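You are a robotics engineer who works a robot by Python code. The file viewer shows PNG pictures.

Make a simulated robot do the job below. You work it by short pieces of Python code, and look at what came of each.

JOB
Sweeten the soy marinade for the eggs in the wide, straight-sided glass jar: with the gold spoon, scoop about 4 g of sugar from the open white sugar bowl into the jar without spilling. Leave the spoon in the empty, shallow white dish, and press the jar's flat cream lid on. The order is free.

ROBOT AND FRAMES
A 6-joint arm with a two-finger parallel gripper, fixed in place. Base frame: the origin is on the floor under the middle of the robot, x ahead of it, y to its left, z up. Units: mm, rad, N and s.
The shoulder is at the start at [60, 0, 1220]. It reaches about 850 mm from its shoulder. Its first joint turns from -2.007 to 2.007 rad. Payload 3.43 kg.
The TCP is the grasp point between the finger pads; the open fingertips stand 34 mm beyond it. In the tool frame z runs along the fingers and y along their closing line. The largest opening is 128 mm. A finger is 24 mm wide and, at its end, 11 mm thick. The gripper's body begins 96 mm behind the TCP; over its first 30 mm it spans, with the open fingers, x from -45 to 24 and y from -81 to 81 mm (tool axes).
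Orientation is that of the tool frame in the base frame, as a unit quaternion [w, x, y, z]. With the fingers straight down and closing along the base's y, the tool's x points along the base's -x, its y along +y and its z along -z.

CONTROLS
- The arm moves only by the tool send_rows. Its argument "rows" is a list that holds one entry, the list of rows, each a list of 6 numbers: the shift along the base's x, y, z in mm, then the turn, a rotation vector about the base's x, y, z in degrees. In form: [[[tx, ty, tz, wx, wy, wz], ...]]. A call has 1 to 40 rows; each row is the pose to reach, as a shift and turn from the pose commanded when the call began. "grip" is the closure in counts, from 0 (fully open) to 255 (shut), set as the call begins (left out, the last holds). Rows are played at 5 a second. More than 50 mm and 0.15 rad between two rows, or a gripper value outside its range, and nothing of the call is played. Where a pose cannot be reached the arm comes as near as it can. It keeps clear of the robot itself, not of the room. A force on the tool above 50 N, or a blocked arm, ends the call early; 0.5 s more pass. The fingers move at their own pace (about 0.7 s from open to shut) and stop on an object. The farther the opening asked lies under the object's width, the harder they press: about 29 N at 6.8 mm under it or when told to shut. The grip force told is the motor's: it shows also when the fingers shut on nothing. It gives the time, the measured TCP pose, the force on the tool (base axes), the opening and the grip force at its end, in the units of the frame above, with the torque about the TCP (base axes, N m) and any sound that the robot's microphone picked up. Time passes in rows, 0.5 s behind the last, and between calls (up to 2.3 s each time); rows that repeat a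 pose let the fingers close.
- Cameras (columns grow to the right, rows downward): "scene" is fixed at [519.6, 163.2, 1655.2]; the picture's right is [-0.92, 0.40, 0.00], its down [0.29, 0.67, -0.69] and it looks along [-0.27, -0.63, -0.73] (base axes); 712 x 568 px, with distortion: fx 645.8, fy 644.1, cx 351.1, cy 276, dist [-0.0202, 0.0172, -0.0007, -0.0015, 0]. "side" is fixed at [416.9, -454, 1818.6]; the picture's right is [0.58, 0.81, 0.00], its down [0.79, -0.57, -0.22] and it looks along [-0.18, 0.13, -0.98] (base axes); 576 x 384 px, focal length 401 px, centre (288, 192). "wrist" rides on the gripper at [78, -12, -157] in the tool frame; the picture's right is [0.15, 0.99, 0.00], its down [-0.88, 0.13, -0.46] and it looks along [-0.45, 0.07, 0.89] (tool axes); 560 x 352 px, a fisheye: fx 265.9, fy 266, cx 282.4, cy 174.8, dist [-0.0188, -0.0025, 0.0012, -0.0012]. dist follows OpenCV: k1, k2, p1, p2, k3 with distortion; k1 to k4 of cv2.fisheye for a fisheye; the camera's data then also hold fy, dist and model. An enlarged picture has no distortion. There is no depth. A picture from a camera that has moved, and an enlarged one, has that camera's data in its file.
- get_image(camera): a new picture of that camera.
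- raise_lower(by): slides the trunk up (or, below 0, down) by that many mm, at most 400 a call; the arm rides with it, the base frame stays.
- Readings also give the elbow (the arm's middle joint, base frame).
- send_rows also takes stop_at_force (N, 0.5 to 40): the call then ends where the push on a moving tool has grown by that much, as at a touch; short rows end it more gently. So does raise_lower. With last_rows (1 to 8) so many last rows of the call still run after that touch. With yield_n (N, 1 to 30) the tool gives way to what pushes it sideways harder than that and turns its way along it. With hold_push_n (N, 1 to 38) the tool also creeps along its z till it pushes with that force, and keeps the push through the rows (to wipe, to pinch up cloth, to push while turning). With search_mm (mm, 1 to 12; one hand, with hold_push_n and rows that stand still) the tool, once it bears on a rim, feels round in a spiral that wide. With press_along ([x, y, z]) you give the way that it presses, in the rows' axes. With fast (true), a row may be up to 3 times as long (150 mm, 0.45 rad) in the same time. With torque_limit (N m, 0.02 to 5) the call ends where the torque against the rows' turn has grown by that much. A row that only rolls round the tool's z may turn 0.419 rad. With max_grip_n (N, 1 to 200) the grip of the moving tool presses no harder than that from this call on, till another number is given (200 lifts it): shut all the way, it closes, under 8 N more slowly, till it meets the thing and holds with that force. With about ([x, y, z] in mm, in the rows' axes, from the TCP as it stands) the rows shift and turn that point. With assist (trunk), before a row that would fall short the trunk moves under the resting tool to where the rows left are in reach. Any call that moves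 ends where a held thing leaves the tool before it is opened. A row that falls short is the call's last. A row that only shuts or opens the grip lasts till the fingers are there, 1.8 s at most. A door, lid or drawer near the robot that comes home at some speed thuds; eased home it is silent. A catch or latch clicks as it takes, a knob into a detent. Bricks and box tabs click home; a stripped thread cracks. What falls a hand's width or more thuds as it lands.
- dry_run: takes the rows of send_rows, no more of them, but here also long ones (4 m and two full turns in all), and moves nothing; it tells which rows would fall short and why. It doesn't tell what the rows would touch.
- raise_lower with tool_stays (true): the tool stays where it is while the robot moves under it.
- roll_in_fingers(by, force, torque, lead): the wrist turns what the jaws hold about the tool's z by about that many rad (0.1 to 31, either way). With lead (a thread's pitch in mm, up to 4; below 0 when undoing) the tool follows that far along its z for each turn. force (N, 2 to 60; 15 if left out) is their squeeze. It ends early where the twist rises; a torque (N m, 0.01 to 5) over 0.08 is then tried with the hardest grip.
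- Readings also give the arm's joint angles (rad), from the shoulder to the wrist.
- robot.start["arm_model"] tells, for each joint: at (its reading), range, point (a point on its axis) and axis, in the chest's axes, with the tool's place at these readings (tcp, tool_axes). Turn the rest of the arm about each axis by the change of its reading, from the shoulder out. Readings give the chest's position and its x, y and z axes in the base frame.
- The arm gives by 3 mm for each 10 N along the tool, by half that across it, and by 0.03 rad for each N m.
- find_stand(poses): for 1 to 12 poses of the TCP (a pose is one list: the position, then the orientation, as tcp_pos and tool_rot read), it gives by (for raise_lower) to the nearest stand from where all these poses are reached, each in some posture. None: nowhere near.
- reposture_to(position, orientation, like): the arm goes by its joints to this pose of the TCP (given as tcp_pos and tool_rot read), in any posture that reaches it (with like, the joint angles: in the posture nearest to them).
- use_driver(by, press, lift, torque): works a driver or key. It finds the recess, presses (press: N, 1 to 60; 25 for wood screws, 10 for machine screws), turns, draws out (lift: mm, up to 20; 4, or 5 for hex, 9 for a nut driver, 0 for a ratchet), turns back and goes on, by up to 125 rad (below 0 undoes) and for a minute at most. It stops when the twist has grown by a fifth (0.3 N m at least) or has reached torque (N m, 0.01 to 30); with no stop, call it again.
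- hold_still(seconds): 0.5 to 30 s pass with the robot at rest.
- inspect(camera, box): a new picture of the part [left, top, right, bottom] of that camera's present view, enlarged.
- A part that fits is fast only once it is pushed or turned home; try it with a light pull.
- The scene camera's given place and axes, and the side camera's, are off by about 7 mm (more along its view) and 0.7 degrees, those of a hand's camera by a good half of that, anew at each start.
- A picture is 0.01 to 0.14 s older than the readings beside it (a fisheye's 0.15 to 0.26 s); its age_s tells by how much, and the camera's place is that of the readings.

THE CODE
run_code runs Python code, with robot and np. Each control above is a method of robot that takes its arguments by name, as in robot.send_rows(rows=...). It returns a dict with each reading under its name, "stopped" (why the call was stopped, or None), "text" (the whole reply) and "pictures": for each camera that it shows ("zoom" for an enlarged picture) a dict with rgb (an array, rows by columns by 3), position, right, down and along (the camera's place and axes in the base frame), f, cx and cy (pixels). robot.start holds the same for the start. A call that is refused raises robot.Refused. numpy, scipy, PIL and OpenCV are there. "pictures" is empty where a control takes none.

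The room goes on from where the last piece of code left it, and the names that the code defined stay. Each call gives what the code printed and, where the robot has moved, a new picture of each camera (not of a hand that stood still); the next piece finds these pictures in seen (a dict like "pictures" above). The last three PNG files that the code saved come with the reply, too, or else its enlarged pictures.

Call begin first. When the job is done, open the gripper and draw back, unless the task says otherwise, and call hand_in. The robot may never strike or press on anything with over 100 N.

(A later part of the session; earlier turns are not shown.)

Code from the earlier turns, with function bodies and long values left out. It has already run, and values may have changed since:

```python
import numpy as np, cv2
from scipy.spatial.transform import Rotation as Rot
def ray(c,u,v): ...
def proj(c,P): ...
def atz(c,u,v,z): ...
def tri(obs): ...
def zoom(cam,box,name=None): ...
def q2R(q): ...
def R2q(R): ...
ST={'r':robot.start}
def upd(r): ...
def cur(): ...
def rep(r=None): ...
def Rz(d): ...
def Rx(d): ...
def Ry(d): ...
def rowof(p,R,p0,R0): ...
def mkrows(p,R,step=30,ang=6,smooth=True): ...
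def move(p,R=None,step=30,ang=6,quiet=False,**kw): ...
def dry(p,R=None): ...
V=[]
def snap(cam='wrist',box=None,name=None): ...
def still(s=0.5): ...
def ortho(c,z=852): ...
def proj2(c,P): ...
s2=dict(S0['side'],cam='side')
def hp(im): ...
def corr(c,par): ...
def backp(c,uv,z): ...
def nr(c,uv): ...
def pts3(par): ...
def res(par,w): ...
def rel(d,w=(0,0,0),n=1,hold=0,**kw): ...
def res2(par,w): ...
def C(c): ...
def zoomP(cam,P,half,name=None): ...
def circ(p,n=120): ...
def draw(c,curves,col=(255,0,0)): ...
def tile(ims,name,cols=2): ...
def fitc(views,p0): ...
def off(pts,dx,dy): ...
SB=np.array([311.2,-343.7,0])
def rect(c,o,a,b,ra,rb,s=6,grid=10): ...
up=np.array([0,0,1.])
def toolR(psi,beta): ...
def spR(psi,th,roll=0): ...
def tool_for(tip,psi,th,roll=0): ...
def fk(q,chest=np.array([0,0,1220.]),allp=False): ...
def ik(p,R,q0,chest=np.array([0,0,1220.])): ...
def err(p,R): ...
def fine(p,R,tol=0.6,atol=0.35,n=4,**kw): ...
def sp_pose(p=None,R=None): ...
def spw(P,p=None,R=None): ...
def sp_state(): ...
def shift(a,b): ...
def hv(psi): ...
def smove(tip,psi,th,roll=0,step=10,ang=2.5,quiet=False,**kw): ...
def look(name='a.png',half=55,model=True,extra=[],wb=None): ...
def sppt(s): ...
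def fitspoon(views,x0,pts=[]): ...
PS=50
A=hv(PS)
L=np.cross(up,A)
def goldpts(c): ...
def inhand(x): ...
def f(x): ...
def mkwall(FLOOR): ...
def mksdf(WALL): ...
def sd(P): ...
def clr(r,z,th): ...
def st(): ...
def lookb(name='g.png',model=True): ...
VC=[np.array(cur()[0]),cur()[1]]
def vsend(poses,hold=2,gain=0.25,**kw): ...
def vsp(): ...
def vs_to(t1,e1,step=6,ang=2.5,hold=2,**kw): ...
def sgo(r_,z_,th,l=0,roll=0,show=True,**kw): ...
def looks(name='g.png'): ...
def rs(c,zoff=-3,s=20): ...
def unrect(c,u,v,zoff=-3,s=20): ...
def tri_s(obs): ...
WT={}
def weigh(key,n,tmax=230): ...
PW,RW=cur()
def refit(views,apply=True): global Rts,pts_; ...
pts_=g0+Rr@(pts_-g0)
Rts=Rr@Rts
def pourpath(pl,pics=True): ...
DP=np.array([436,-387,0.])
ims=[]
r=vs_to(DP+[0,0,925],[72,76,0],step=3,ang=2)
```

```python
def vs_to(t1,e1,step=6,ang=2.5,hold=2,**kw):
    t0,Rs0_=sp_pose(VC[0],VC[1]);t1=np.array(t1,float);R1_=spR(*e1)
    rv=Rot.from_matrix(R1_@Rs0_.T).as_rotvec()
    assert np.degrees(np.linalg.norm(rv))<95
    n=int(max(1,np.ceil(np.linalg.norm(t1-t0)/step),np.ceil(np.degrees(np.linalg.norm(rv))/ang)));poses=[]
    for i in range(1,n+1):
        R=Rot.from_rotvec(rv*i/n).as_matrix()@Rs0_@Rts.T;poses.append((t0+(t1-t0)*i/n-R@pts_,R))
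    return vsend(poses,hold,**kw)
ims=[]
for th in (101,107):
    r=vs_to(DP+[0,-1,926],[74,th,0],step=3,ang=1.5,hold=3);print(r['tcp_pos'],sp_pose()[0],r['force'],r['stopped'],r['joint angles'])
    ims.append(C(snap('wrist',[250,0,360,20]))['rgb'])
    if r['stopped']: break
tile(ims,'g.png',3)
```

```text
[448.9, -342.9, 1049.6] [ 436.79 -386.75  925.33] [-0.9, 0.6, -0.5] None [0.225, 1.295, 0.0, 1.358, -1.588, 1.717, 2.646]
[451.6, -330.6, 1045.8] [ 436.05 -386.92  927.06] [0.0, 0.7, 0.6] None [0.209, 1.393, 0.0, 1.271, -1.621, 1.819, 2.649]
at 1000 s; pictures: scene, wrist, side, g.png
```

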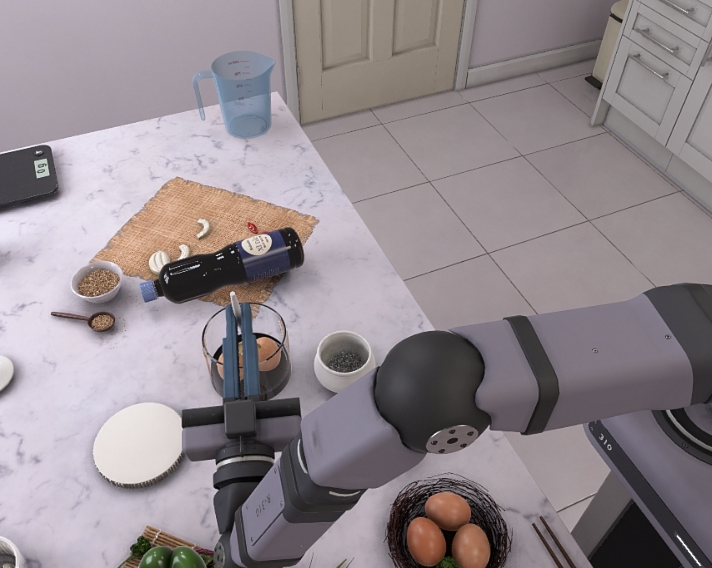

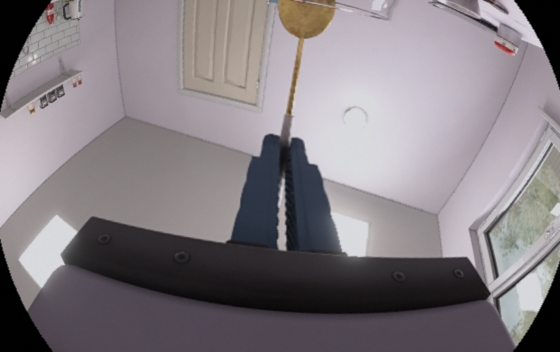

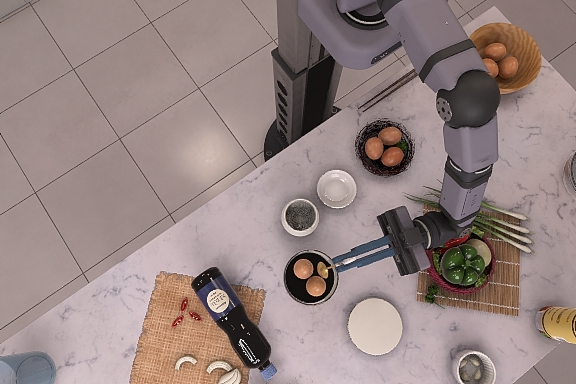

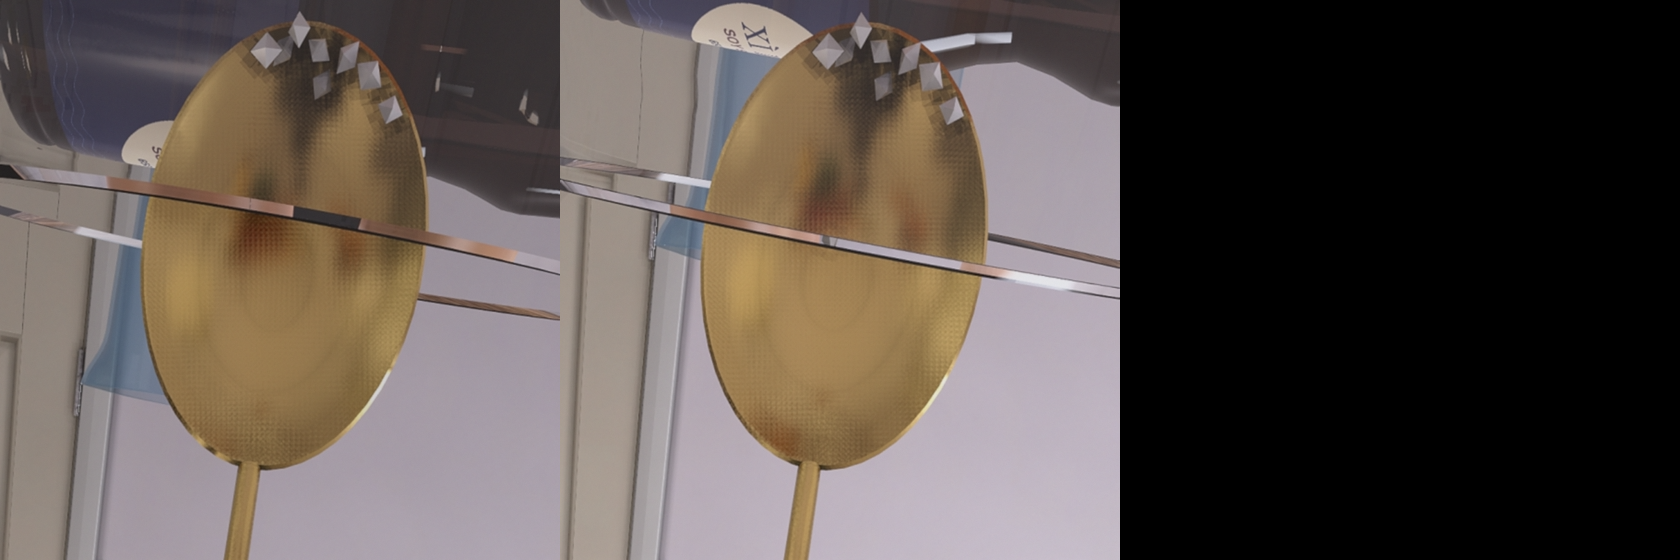

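```python
r=vs_to([436,-395,934],[74,109,0],step=3,ang=1.5,hold=1)
d=(hv(74)*0.9+up*0.44)
def shake(amp,n=4,fast=False,d=d):
    rows=[]
    for k in range(n): rows+=[list(d*amp)+[0,0,0],list(-d*amp)+[0,0,0]]
    rows+=[[0]*6]*2
    r=upd(robot.send_rows(rows=[[[float(x) for x in q] for q in rows]],fast=fast));print(r['time'],sp_pose()[0],r['force'],r['stopped'],r['finger_gap'])
ims=[]
shake(7);ims.append(C(snap('wrist',[250,0,360,20]))['rgb'])
shake(11,fast=True);ims.append(C(snap('wrist',[250,0,360,20]))['rgb'])
tile(ims,'g.png',3)
```

```text
1003.4 [ 435.46 -394.98  934.3 ] [-0.6, 0.8, -0.5] None 5.7
1005.8 [ 434.75 -397.01  935.17] [-0.5, -1.0, -0.8] None 5.7
at 1006 s; pictures: scene, wrist, side, g.png
```

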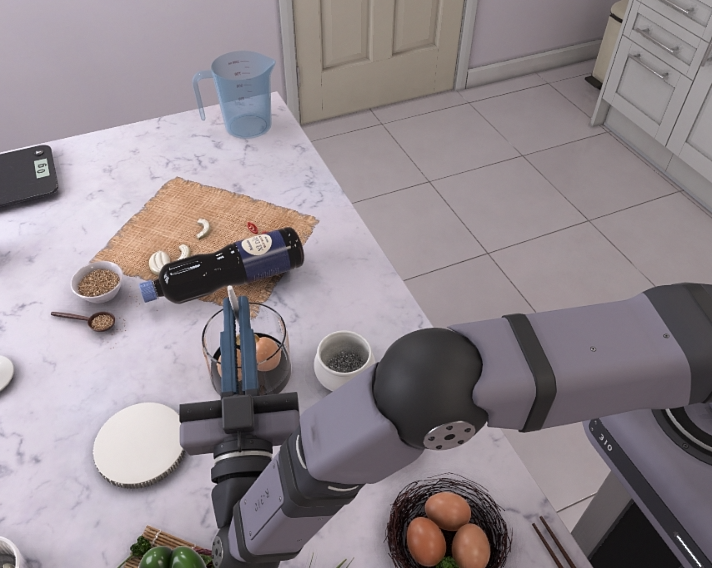

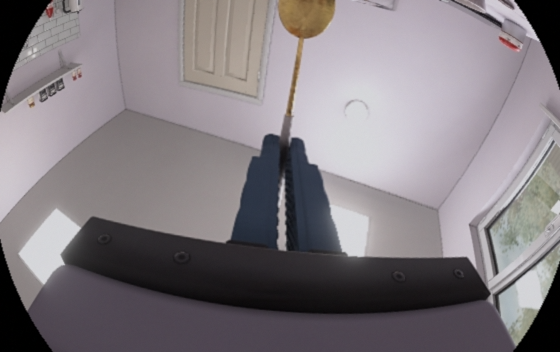

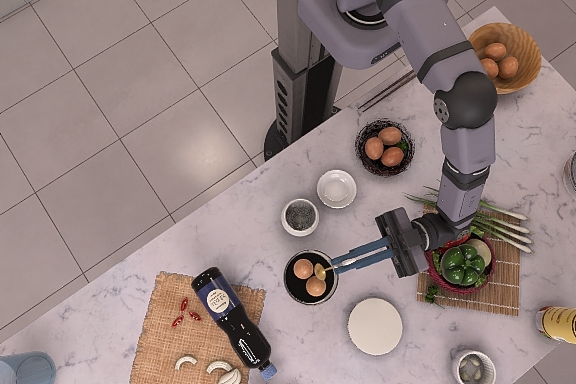

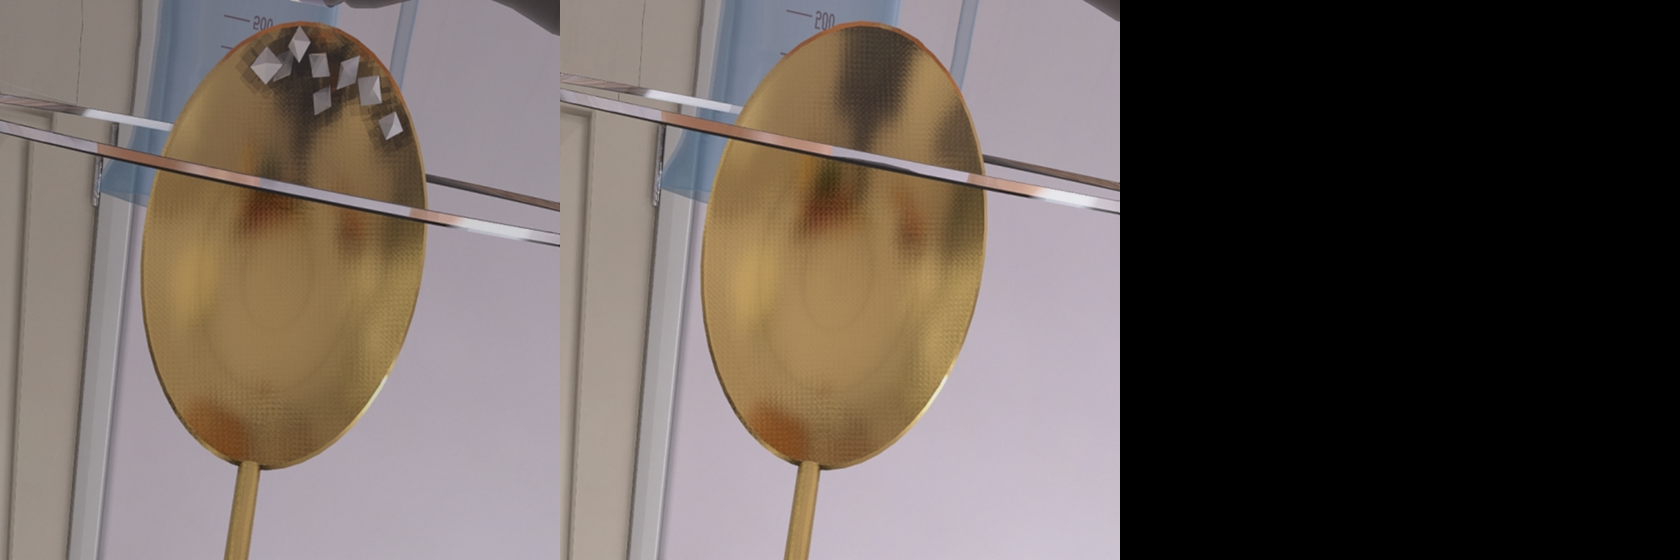

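```python
r=vs_to([436,-392,945],[66,70,0],step=5,ang=3,hold=0)
r=vs_to([436,-385,980],[PS,10,0],step=5,ang=3,hold=0)
r=vs_to(SB+A*18+[0,0,975],[PS,-7,0],step=10,ang=3,hold=0)
sgo(18,943,-7.2,hold=3);print(cur()[0],PW)
c1=zoomP('scene',[436,-407,895],80);c2=zoomP('side',[436,-407,895],66);c3=zoomP('scene',[420,-360,860],150);c4=zoomP('side',[420,-360,860],130)
tile([c1['rgb'],c2['rgb'],c3['rgb'],c4['rgb']],'g.png')
```

```text
[ 17.23  -0.45 942.38  -7.31  49.89   0.16] F [0.09, 0.38, -0.13] T [-0.05, 0.0, 0.0] 5.7 
[ 237.  -431.6  946.8] [ 237.7 -431.2  947. ]
at 1019 s; pictures: scene, wrist, side, g.png
```

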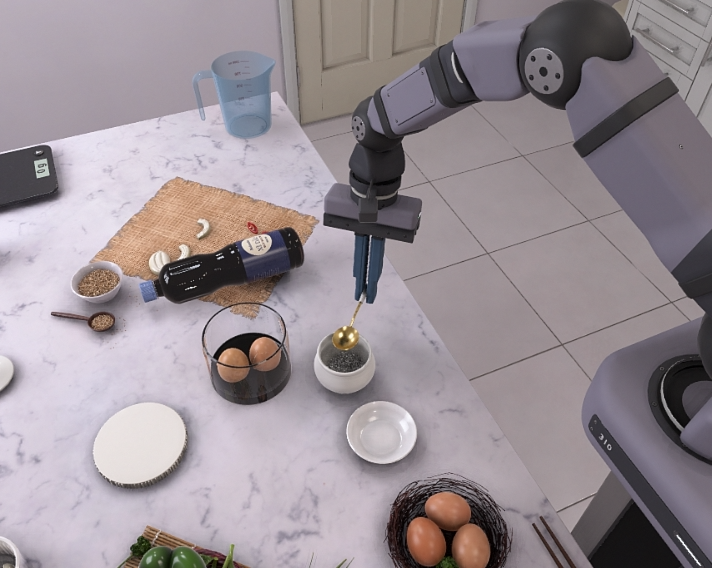

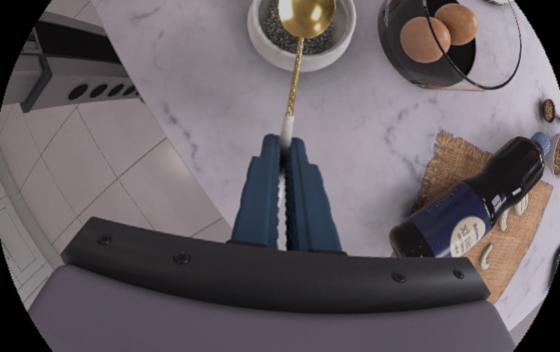

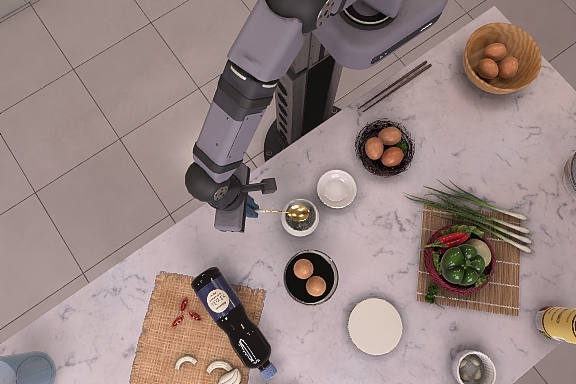

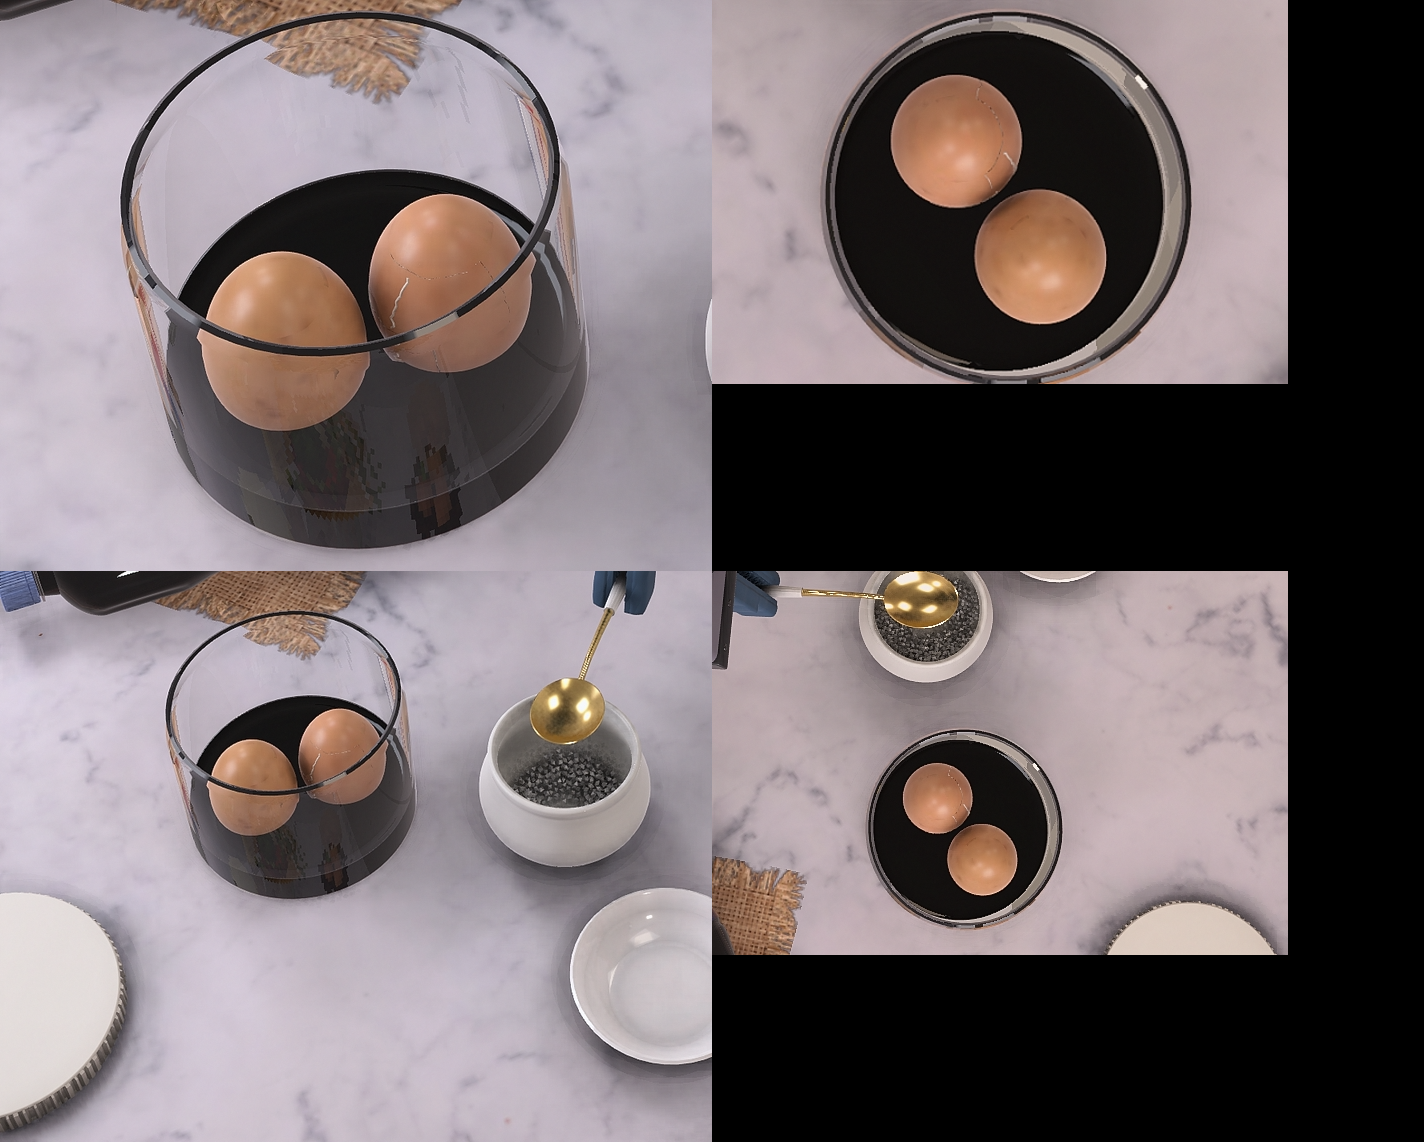

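```python
weigh('tare',500)
```

```text
tare 500 [-0.3306, -0.2856, 0.0137] [0.01, 0.0226, 0.0009] 217
at 1274 s; pictures: scene, wrist, side
```

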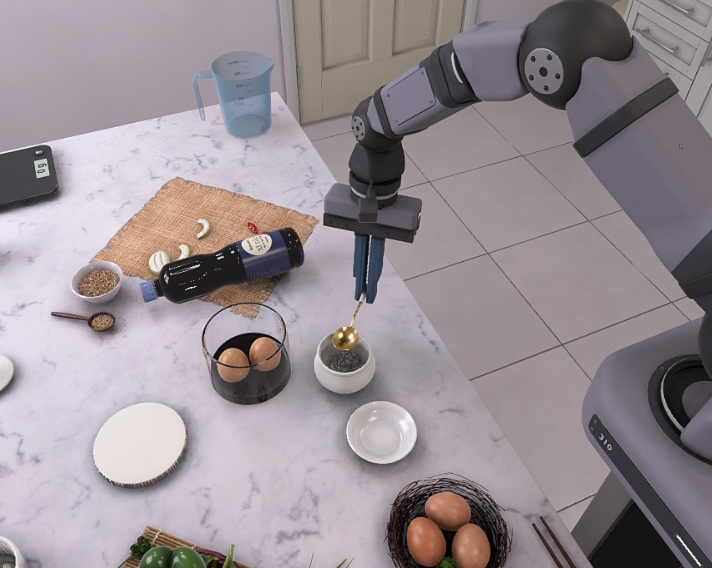

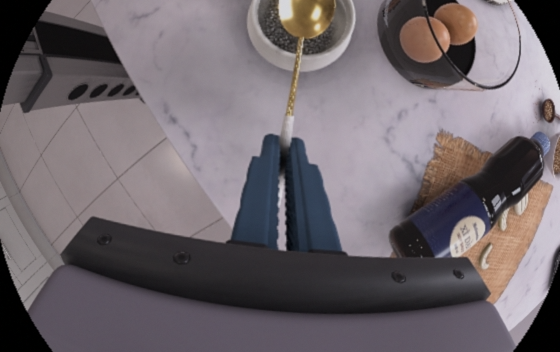

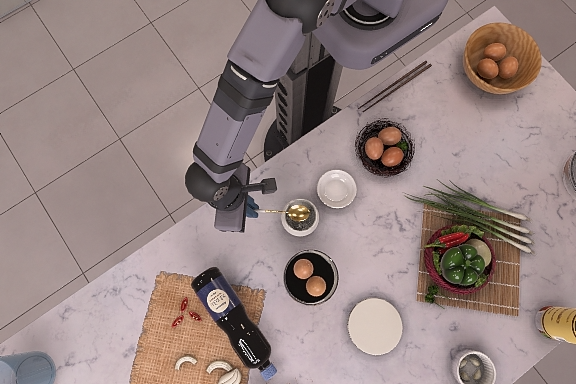

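```python
weigh('tare',500)
def mass(k1,k0='tare',lever=0.113):
    a=np.array(WT[k1]);b=np.array(WT[k0]);sc=np.array([-1/9.81e-3,-1/9.81e-3,1/9.81e-3/lever])
    m=(a.mean(0)-b.mean(0))*sc;s=np.sqrt(a.var(0)/len(a)+b.var(0)/len(b))*abs(sc);w=1/s**2
    print(k1,m,s,'combined',round((m*w).sum()/w.sum(),2),'+-',round(1/np.sqrt(w.sum()),2))
mass('load1')
cs=looks('g.png');rep()
```

```text
tare 918 [-0.3262, -0.2931, 0.0139] [0.0073, 0.0164, 0.0006] 230
load1 [ 4.16 11.97  2.27] [1.06 2.33 0.83] combined 3.64 +- 0.63
t 1486.9 tcp [237.0, -431.4, 946.8] q [-0.04, 0.903, 0.42, 0.081] F [0.4, 0.4, -0.2] T [-0.02, 0.01, 0.03] gap 5.7 29.2 j [1.262, 0.874, 0.0, 1.48, 0.192, 0.897, 0.878] stop None
at 1487 s; pictures: scene, wrist, side, g.png
```

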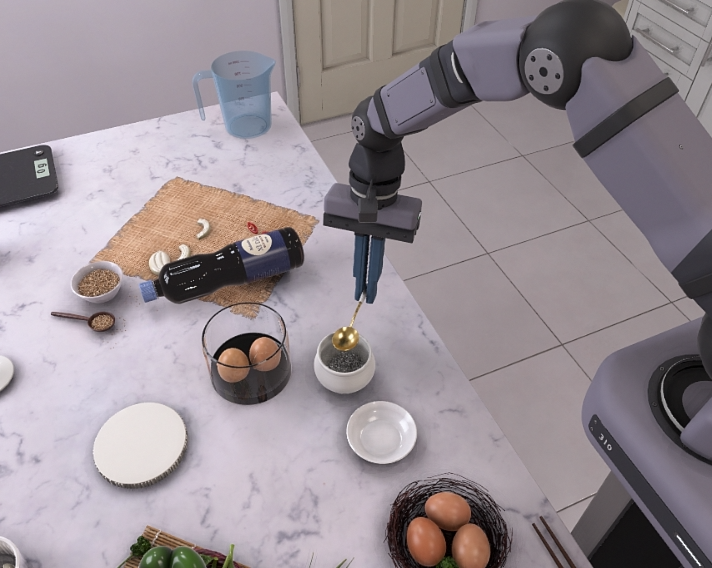

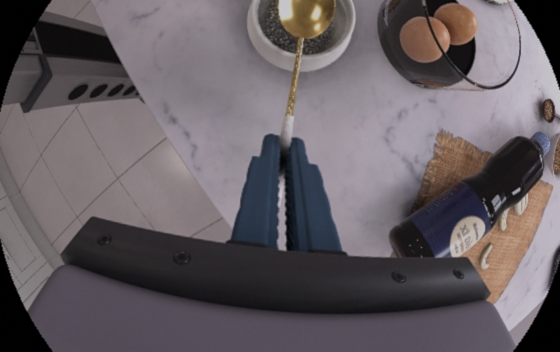

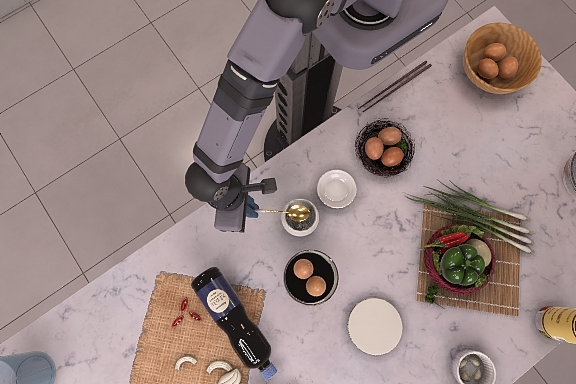

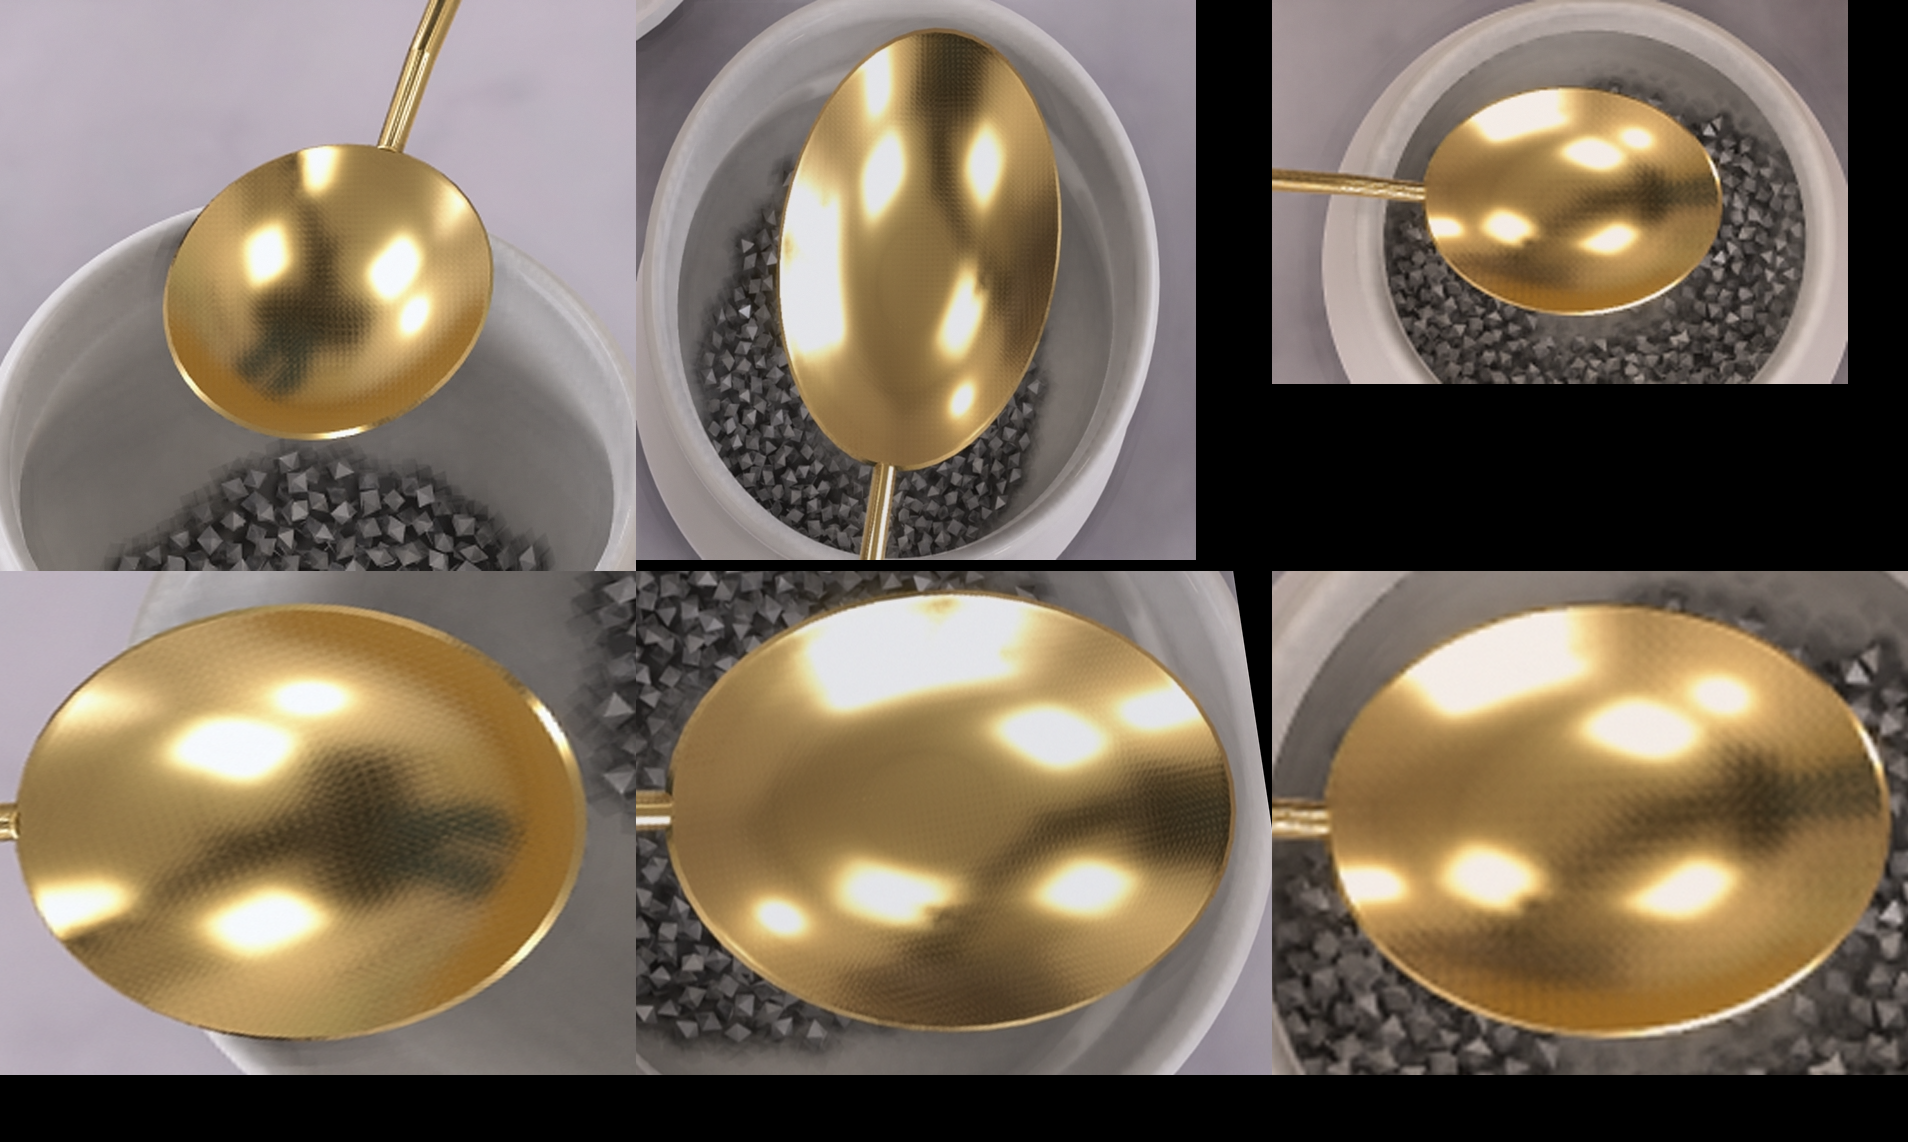

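```python
vv=[cs[0],cs[1],cs[2]]
sgo(15,945,20,hold=3);cen=spw(np.array([[-25.,0,0]]))[0];vv+=[zoomP('scene',cen,40),zoomP('side',cen,35)]
sgo(15,945,5,hold=3);cen=spw(np.array([[-25.,0,0]]))[0];vv+=[zoomP('scene',cen,40),zoomP('side',cen,35)]
tsave=sp_pose(VC[0],VC[1])
refit(vv)
sgo(-45,950,0,hold=3)
c1=zoomP('side',SB+[0,0,880],42);c2=zoomP('scene',SB+[0,0,885],45)
tile([rect(c1,SB+[0,0,867],A,L,(-40,40),(-40,40),8),c2['rgb']],'g.png')
```

```text
[ 14.63   0.76 944.32  19.99  49.91   0.06] F [-0.04, 0.39, -0.34] T [-0.01, 0.01, -0.02] 5.7 
[ 15.75  -1.22 945.12   4.9   49.8   -0.24] F [-0.14, 0.09, -0.29] T [-0.02, 0.0, -0.01] 5.7 
refit [ 0.1   0.78  0.61  0.14 -1.55  1.86  0.71  0.17 -0.65  0.61  1.55  1.37  0.53 -0.08  0.31  0.35] 0.40362820009324124
[130.09   0.6   27.95]
[-45.43  -1.02 950.2    0.04  49.97   0.2 ] F [-0.42, -0.13, -0.29] T [0.0, 0.02, 0.0] 5.7
at 1495 s; pictures: scene, wrist, side, g.png
```

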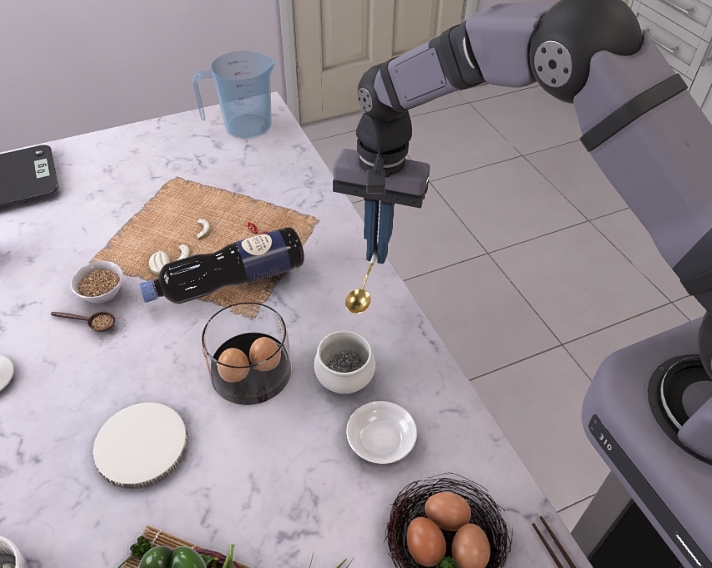

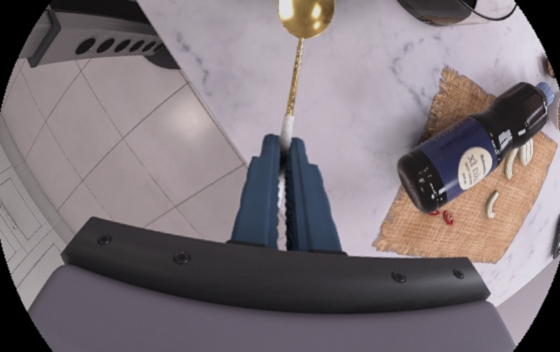

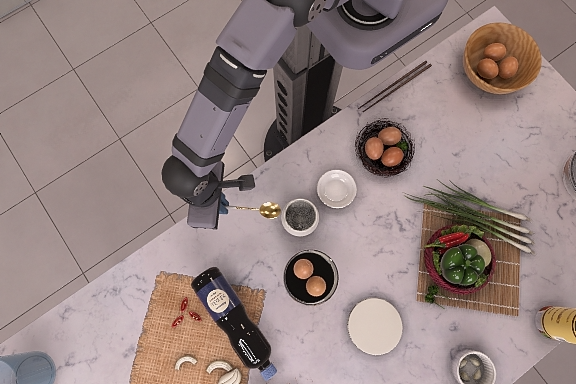

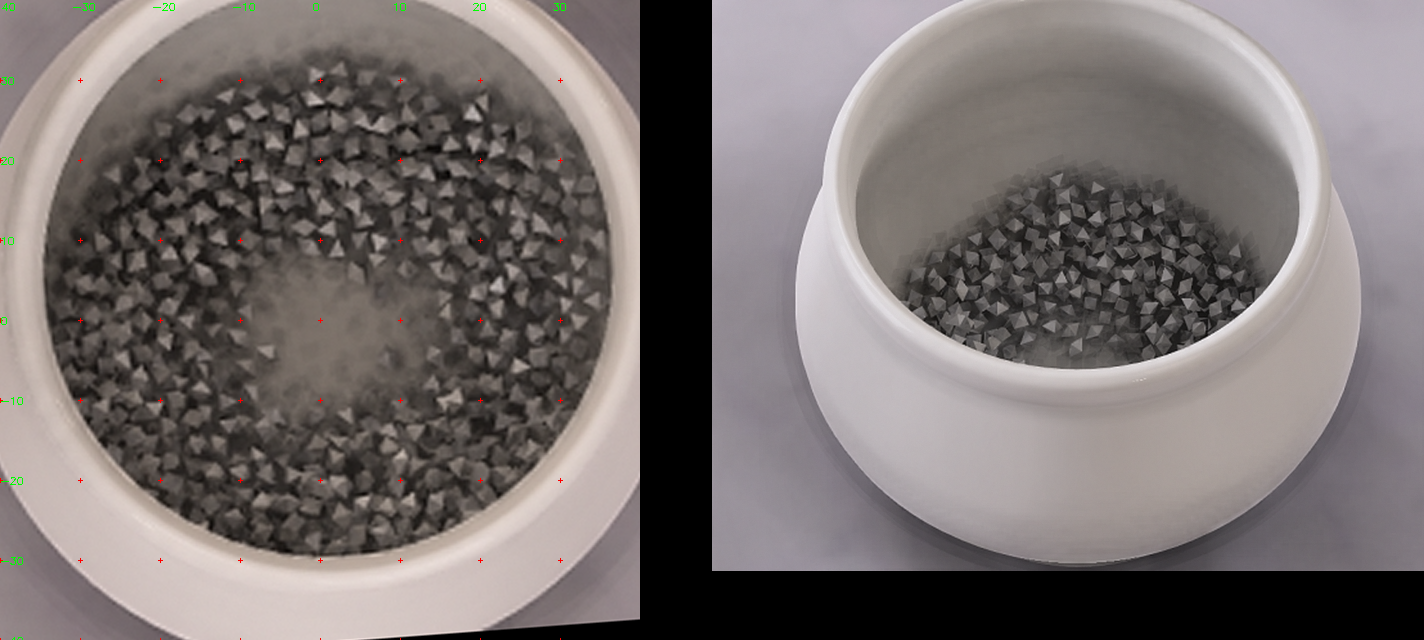

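```python
g0=pts_+Rts@sppt(62);Rr=Ry(-0.45);pts_=g0+Rr@(pts_-g0)-Rts@[0.5,0,0];Rts=Rr@Rts;print(pts_)
sgo(10,940,30,step=8,ang=3,hold=0);sgo(10,920,56,step=6,ang=3,hold=0);sgo(10,875,56,step=5,hold=2)
def follow(pl,fmax=2.5):
    for r_,z_,th in pl:
        r=sgo(r_,z_,th,step=2,ang=1.5,hold=3)
        if np.linalg.norm(r['mean force'])>fmax or r['stopped']: return False
    return True
ok=follow([(10,866,55),(12,863,52),(17,862,48.5),(21,862.5,45),(24,864,42.5),(27,866.5,39.5),(30,870.5,36),(33,875.5,32),(35,881,27.5),(35.5,887,23),(34.5,893,19),(32.5,899,15),(30.5,906,10),(29,913,4.5),(26,921,-2),(22,930,-6),(18,945,-17),(18,945,-6)])
cs=looks('g.png')
```

```text
[129.54   0.6   28.94]
[ 10.03   0.49 939.51  29.95  50.07   0.2 ] F None T [-0.04, -0.01, 0.0] 5.7 
[  8.08   0.8  921.22  56.1   50.43   0.08] F None T [0.05, -0.01, 0.01] 5.7 
[ 10.29   0.63 874.08  55.94  50.08  -0.16] F [-0.15, 0.01, -0.44] T [-0.01, 0.02, -0.01] 5.7 
[  9.4   -1.35 865.38  55.03  49.88   0.3 ] F [-0.05, 0.2, -0.36] T [0.01, -0.01, -0.01] 5.7 
[ 11.76  -0.06 863.59  52.09  50.33   0.24] F [-0.2, -0.16, -0.07] T [-0.02, -0.01, 0.0] 5.7 
[ 17.32   0.64 861.96  48.62  50.31   0.25] F [0.07, -0.1, -0.31] T [0.0, 0.03, 0.01] 5.7 
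[ 20.75   0.53 862.69  44.98  49.95  -0.25] F [-0.24, 0.06, -0.4] T [0.0, 0.01, 0.04] 5.7 
[ 24.87  -0.29 864.9   42.53  49.64  -0.01] F [0.0, -0.23, -0.5] T [-0.01, -0.05, -0.03] 5.7 
[ 26.85   0.13 866.05  39.34  49.98   0.09] F [0.3, 0.0, -0.49] T [0.01, 0.06, 0.03] 5.7 
[ 29.35  -0.4  871.19  35.78  49.8   -0.03] F [0.01, -0.31, -0.84] T [-0.02, 0.04, 0.01] 5.7 
[ 34.32  -0.25 873.84  32.2   49.85   0.03] F [0.3, -0.3, -0.18] T [0.02, 0.01, 0.02] 5.7 
[ 35.85  -0.01 882.15  27.47  49.84  -0.1 ] F [-0.25, 0.03, -0.77] T [0.04, 0.03, -0.04] 5.7 
[ 35.5   -0.61 885.9   23.35  50.14  -0.03] F [-0.11, -0.37, -0.02] T [-0.02, 0.02, -0.01] 5.7 
[ 33.35   0.66 893.09  19.25  50.37   0.26] F [-0.3, -0.24, -0.04] T [-0.02, 0.01, -0.01] 5.7 
[ 33.09   0.93 899.11  14.81  50.36   0.21] F [0.2, 0.05, -0.49] T [-0.02, 0.03, 0.01] 5.7 
[ 28.93   0.36 905.8   10.17  50.    -0.22] F [-0.16, -0.03, -0.29] T [0.01, 0.01, -0.01] 5.7 
[ 28.89   0.6  913.08   4.33  49.91  -0.16] F [-0.18, 0.15, -0.44] T [-0.02, -0.04, -0.02] 5.7 
[ 25.88   1.01 922.38  -2.13  50.02   0.12] F [-0.06, 0.11, -0.39] T [0.01, -0.01, 0.0] 5.7 
[ 21.33  -0.09 929.57  -5.98  50.     0.22] F [-0.15, -0.2, -0.3] T [0.0, 0.01, 0.02] 5.7 
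[ 18.61   0.29 944.57 -17.1   50.01   0.01] F [0.28, 0.2, 0.07] T [0.0, -0.01, -0.01] 5.7 
[ 19.38  -0.87 946.15  -6.19  50.     0.13] F [0.28, -0.06, -0.29] T [0.01, 0.02, -0.01] 5.7
at 1530 s; pictures: scene, wrist, side, g.png
```

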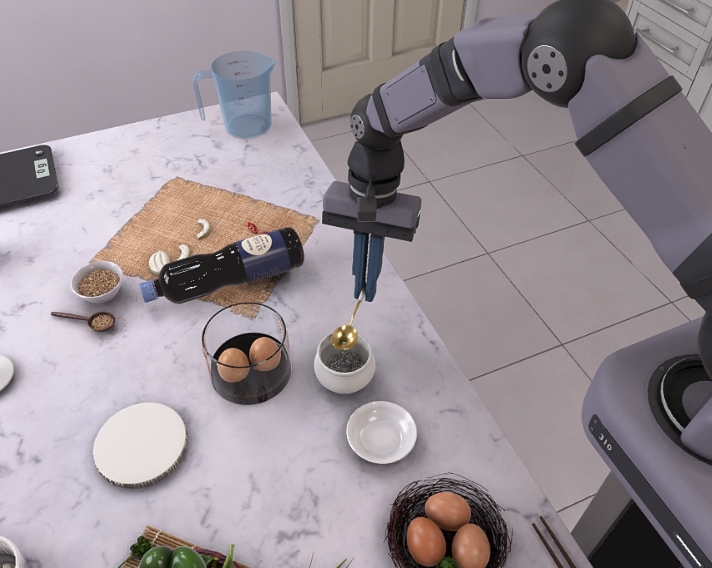

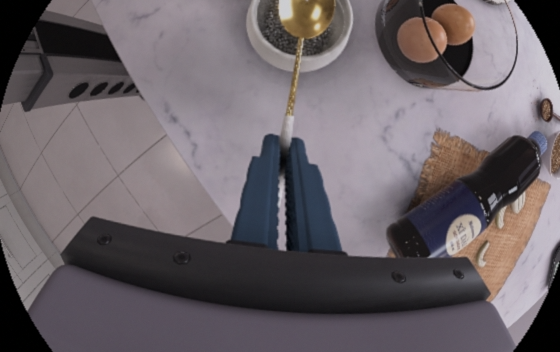

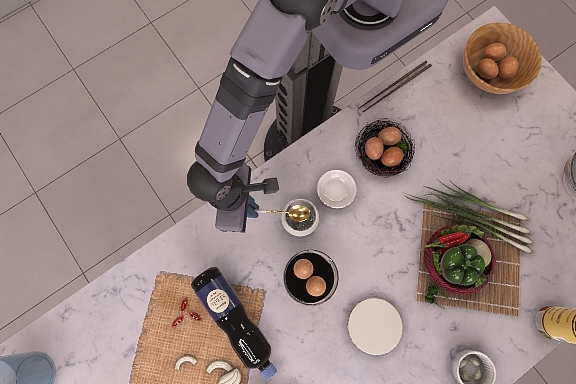

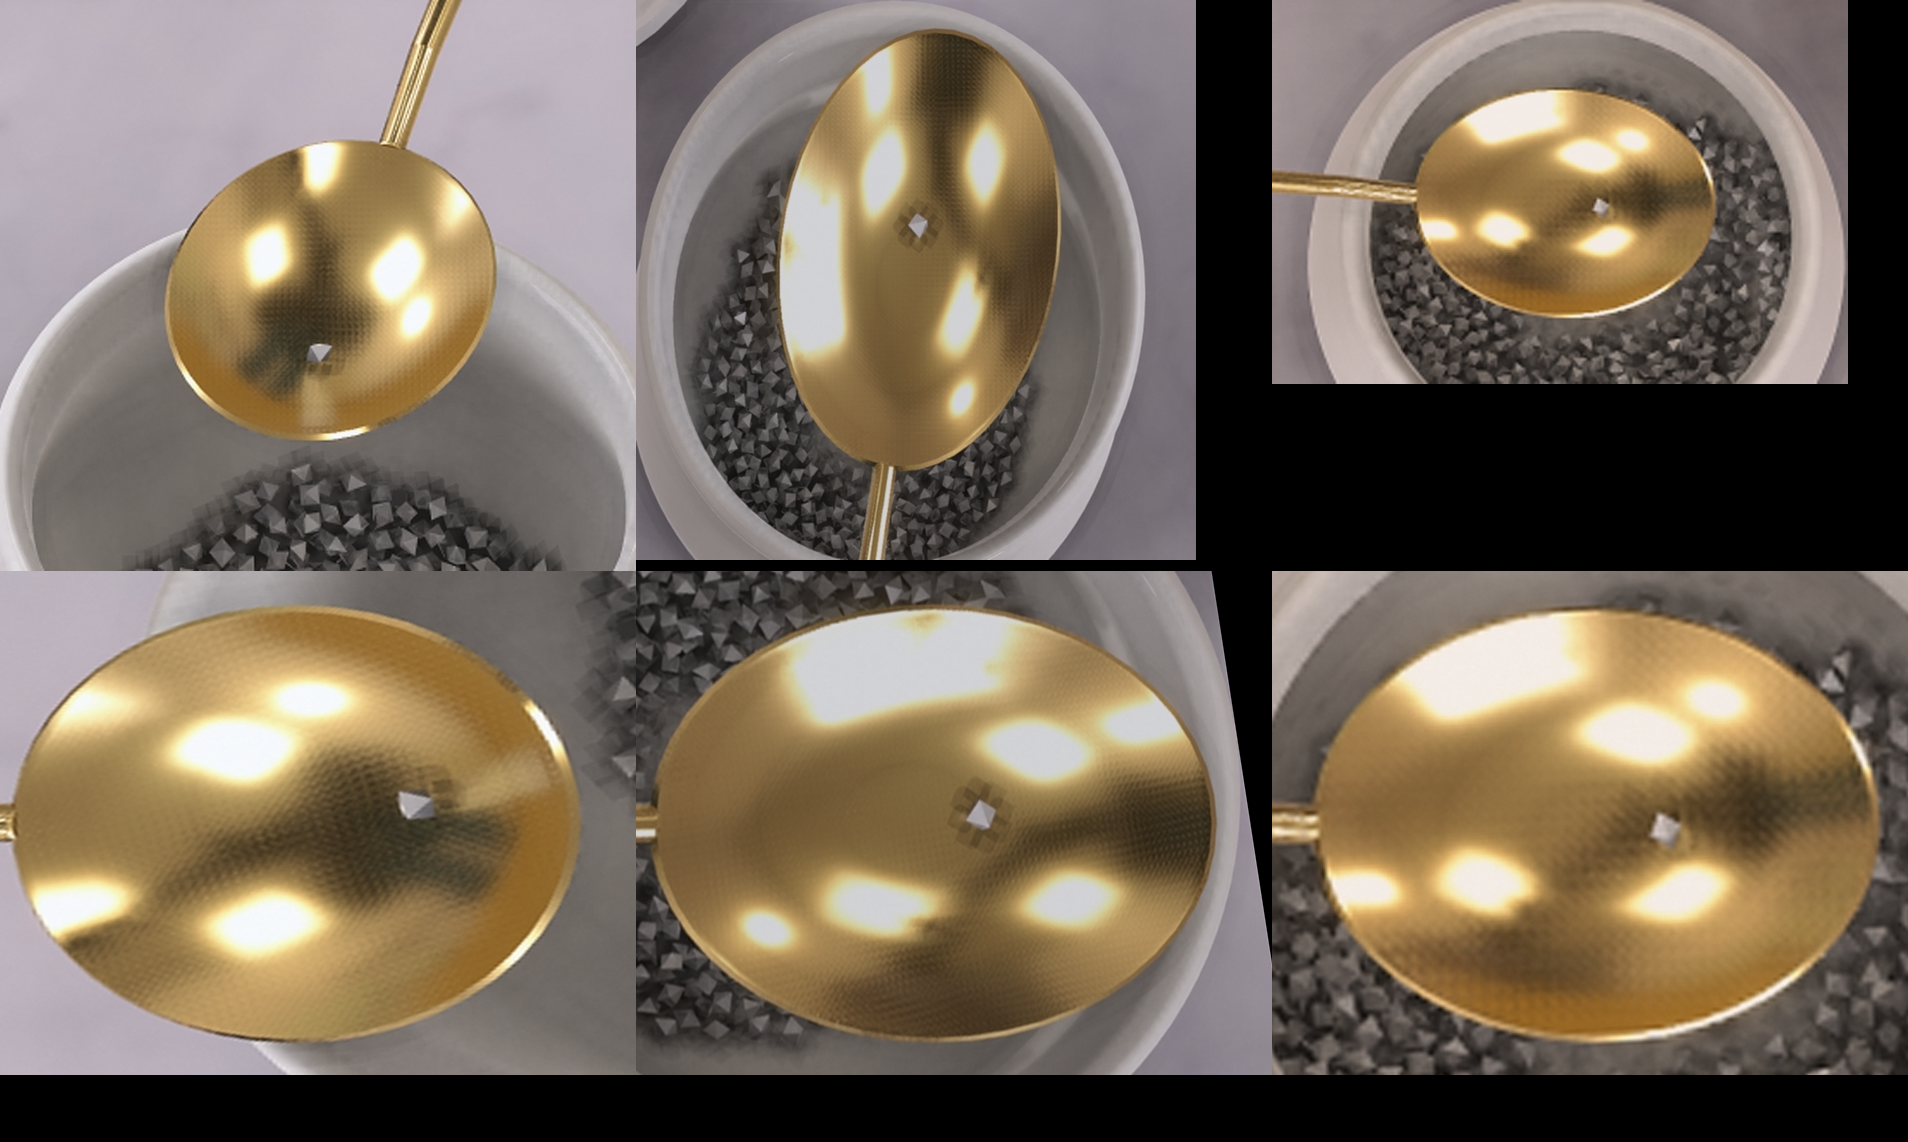

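```python
def sethead(psi):
    global PS,A,L
    PS=psi;A=hv(psi);L=np.cross(up,A)
q=ST['r']['joint angles']
for r_,z_,th in [(18,945,0),(10,920,56),(10,861,54),(35,881,27),(18,945,-17)]:
    p,R=tool_for(SB+hv(15)*r_+[0,0,z_],15,th);q,e=ik(p,R,q);print(q,round(e,1),'cam',(p+R@[78,-12,-157]).round())
sethead(15)
sgo(18,948,0,step=8,ang=3,hold=0)
sgo(8,940,30,step=8,ang=3,hold=0);sgo(8,920,57,step=6,ang=3,hold=0);sgo(8,875,57,step=5,hold=2)
ok=follow([(8,866,56),(11,862,53),(16,861.5,49),(20.5,861.5,45.5),(24,863.5,42.5),(27,866,39.5),(30,870,36),(33,875.5,32),(35,881,27.5),(35.5,887,23),(34.5,893,19),(32.5,899,15),(30.5,906,10),(29,913,4.5),(26,921,-2),(22,930,-6),(18,945,-17),(18,945,-6)])
cs=looks('g.png')
```

```text
[1.24 0.6  0.   1.94 0.1  0.61 1.55] 0.0 cam [ 265. -343. 1128.]
[ 0.65  0.91  0.    1.41 -0.68  1.51  2.52] 0.0 cam [ 430. -299. 1074.]
[ 0.67  1.02  0.    1.41 -0.68  1.39  2.58] 0.0 cam [ 425. -300. 1019.]
[ 0.88  0.75  0.    1.75 -0.49  0.88  2.36] 0.0 cam [ 368. -316. 1072.]
[1.43 0.75 0.   1.91 0.63 0.63 0.91] 0.0 cam [ 216. -356. 1101.]
[ 16.17   1.33 947.56   0.15  14.97   0.07] F None T [0.0, 0.03, -0.01] 5.7 
[  7.9   -1.61 940.23  30.    14.76  -0.14] F None T [0.04, 0.03, -0.01] 5.7 
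[  8.1    0.58 919.15  57.13  14.65  -0.4 ] F None T [-0.02, 0.02, 0.04] 5.7 
[  7.9   -0.29 874.15  57.02  14.56  -0.33] F [0.06, -0.38, -0.44] T [-0.03, 0.02, 0.04] 5.7 
[  7.6   -1.89 867.    56.23  14.87  -0.13] F [0.37, -0.25, -0.19] T [0.0, 0.0, 0.02] 5.7 
[ 11.21  -0.56 861.68  53.02  14.84  -0.05] F [0.11, -0.21, -0.25] T [0.0, -0.01, 0.02] 5.7 
[ 16.56   0.92 861.32  49.07  15.1    0.18] F [-0.1, 0.39, 0.01] T [-0.01, -0.01, 0.0] 5.7 
[ 20.31  -0.37 859.51  45.48  15.18   0.23] F [-0.11, -0.05, -0.27] T [-0.04, 0.0, 0.0] 5.7 
[ 26.12  -0.2  863.92  42.31  14.77  -0.35] F [-0.59, 0.12, -0.35] T [0.01, 0.0, 0.02] 5.7 
[ 26.03   0.31 866.84  39.74  14.86  -0.16] F [-0.03, 0.07, -0.45] T [0.0, 0.02, 0.0] 5.7 
[ 29.73   0.37 871.03  36.06  15.39   0.37] F [0.27, 0.43, -0.34] T [0.0, 0.02, 0.01] 5.7 
[ 33.74   0.68 875.09  31.77  15.12   0.07] F [-0.13, 0.08, -0.44] T [-0.02, 0.01, 0.01] 5.7 
[ 35.27   0.75 880.53  27.53  14.92  -0.19] F [-0.36, -0.42, -0.5] T [0.04, -0.01, 0.0] 5.7 
[ 34.35  -1.97 887.45  22.92  14.94  -0.08] F [-0.16, -0.37, -0.11] T [0.01, 0.02, 0.02] 5.7 
[ 33.85   0.67 892.07  19.16  15.12   0.04] F [-0.14, -0.08, -0.5] T [-0.03, 0.02, 0.01] 5.7 
[ 32.32   0.15 899.78  15.02  14.89  -0.31] F [-0.17, 0.07, -0.43] T [0.02, -0.01, -0.01] 5.7 
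[ 30.43   0.42 906.04   9.87  15.1   -0.03] F [0.2, -0.46, -0.1] T [0.01, 0.03, -0.01] 5.7 
[ 27.75  -0.38 913.65   4.43  15.08   0.05] F [-0.14, 0.12, -0.4] T [0.0, 0.04, -0.01] 5.7 
[ 26.27   0.44 922.28  -2.13  15.09  -0.24] F [0.26, -0.09, -0.42] T [-0.02, 0.01, -0.01] 5.7 
[ 21.85   0.92 929.35  -5.89  15.11   0.19] F [-0.16, 0.17, -0.61] T [0.0, -0.01, -0.05] 5.7 
[ 16.18  -0.43 944.58 -17.02  15.09  -0.24] F [0.13, 0.13, -0.68] T [0.01, 0.02, -0.03] 5.7 
[ 19.2   -0.69 943.69  -5.99  14.89   0.08] F [-0.19, 0.18, 0.04] T [-0.03, 0.01, 0.0] 5.7
at 1569 s; pictures: scene, wrist, side, g.png
```

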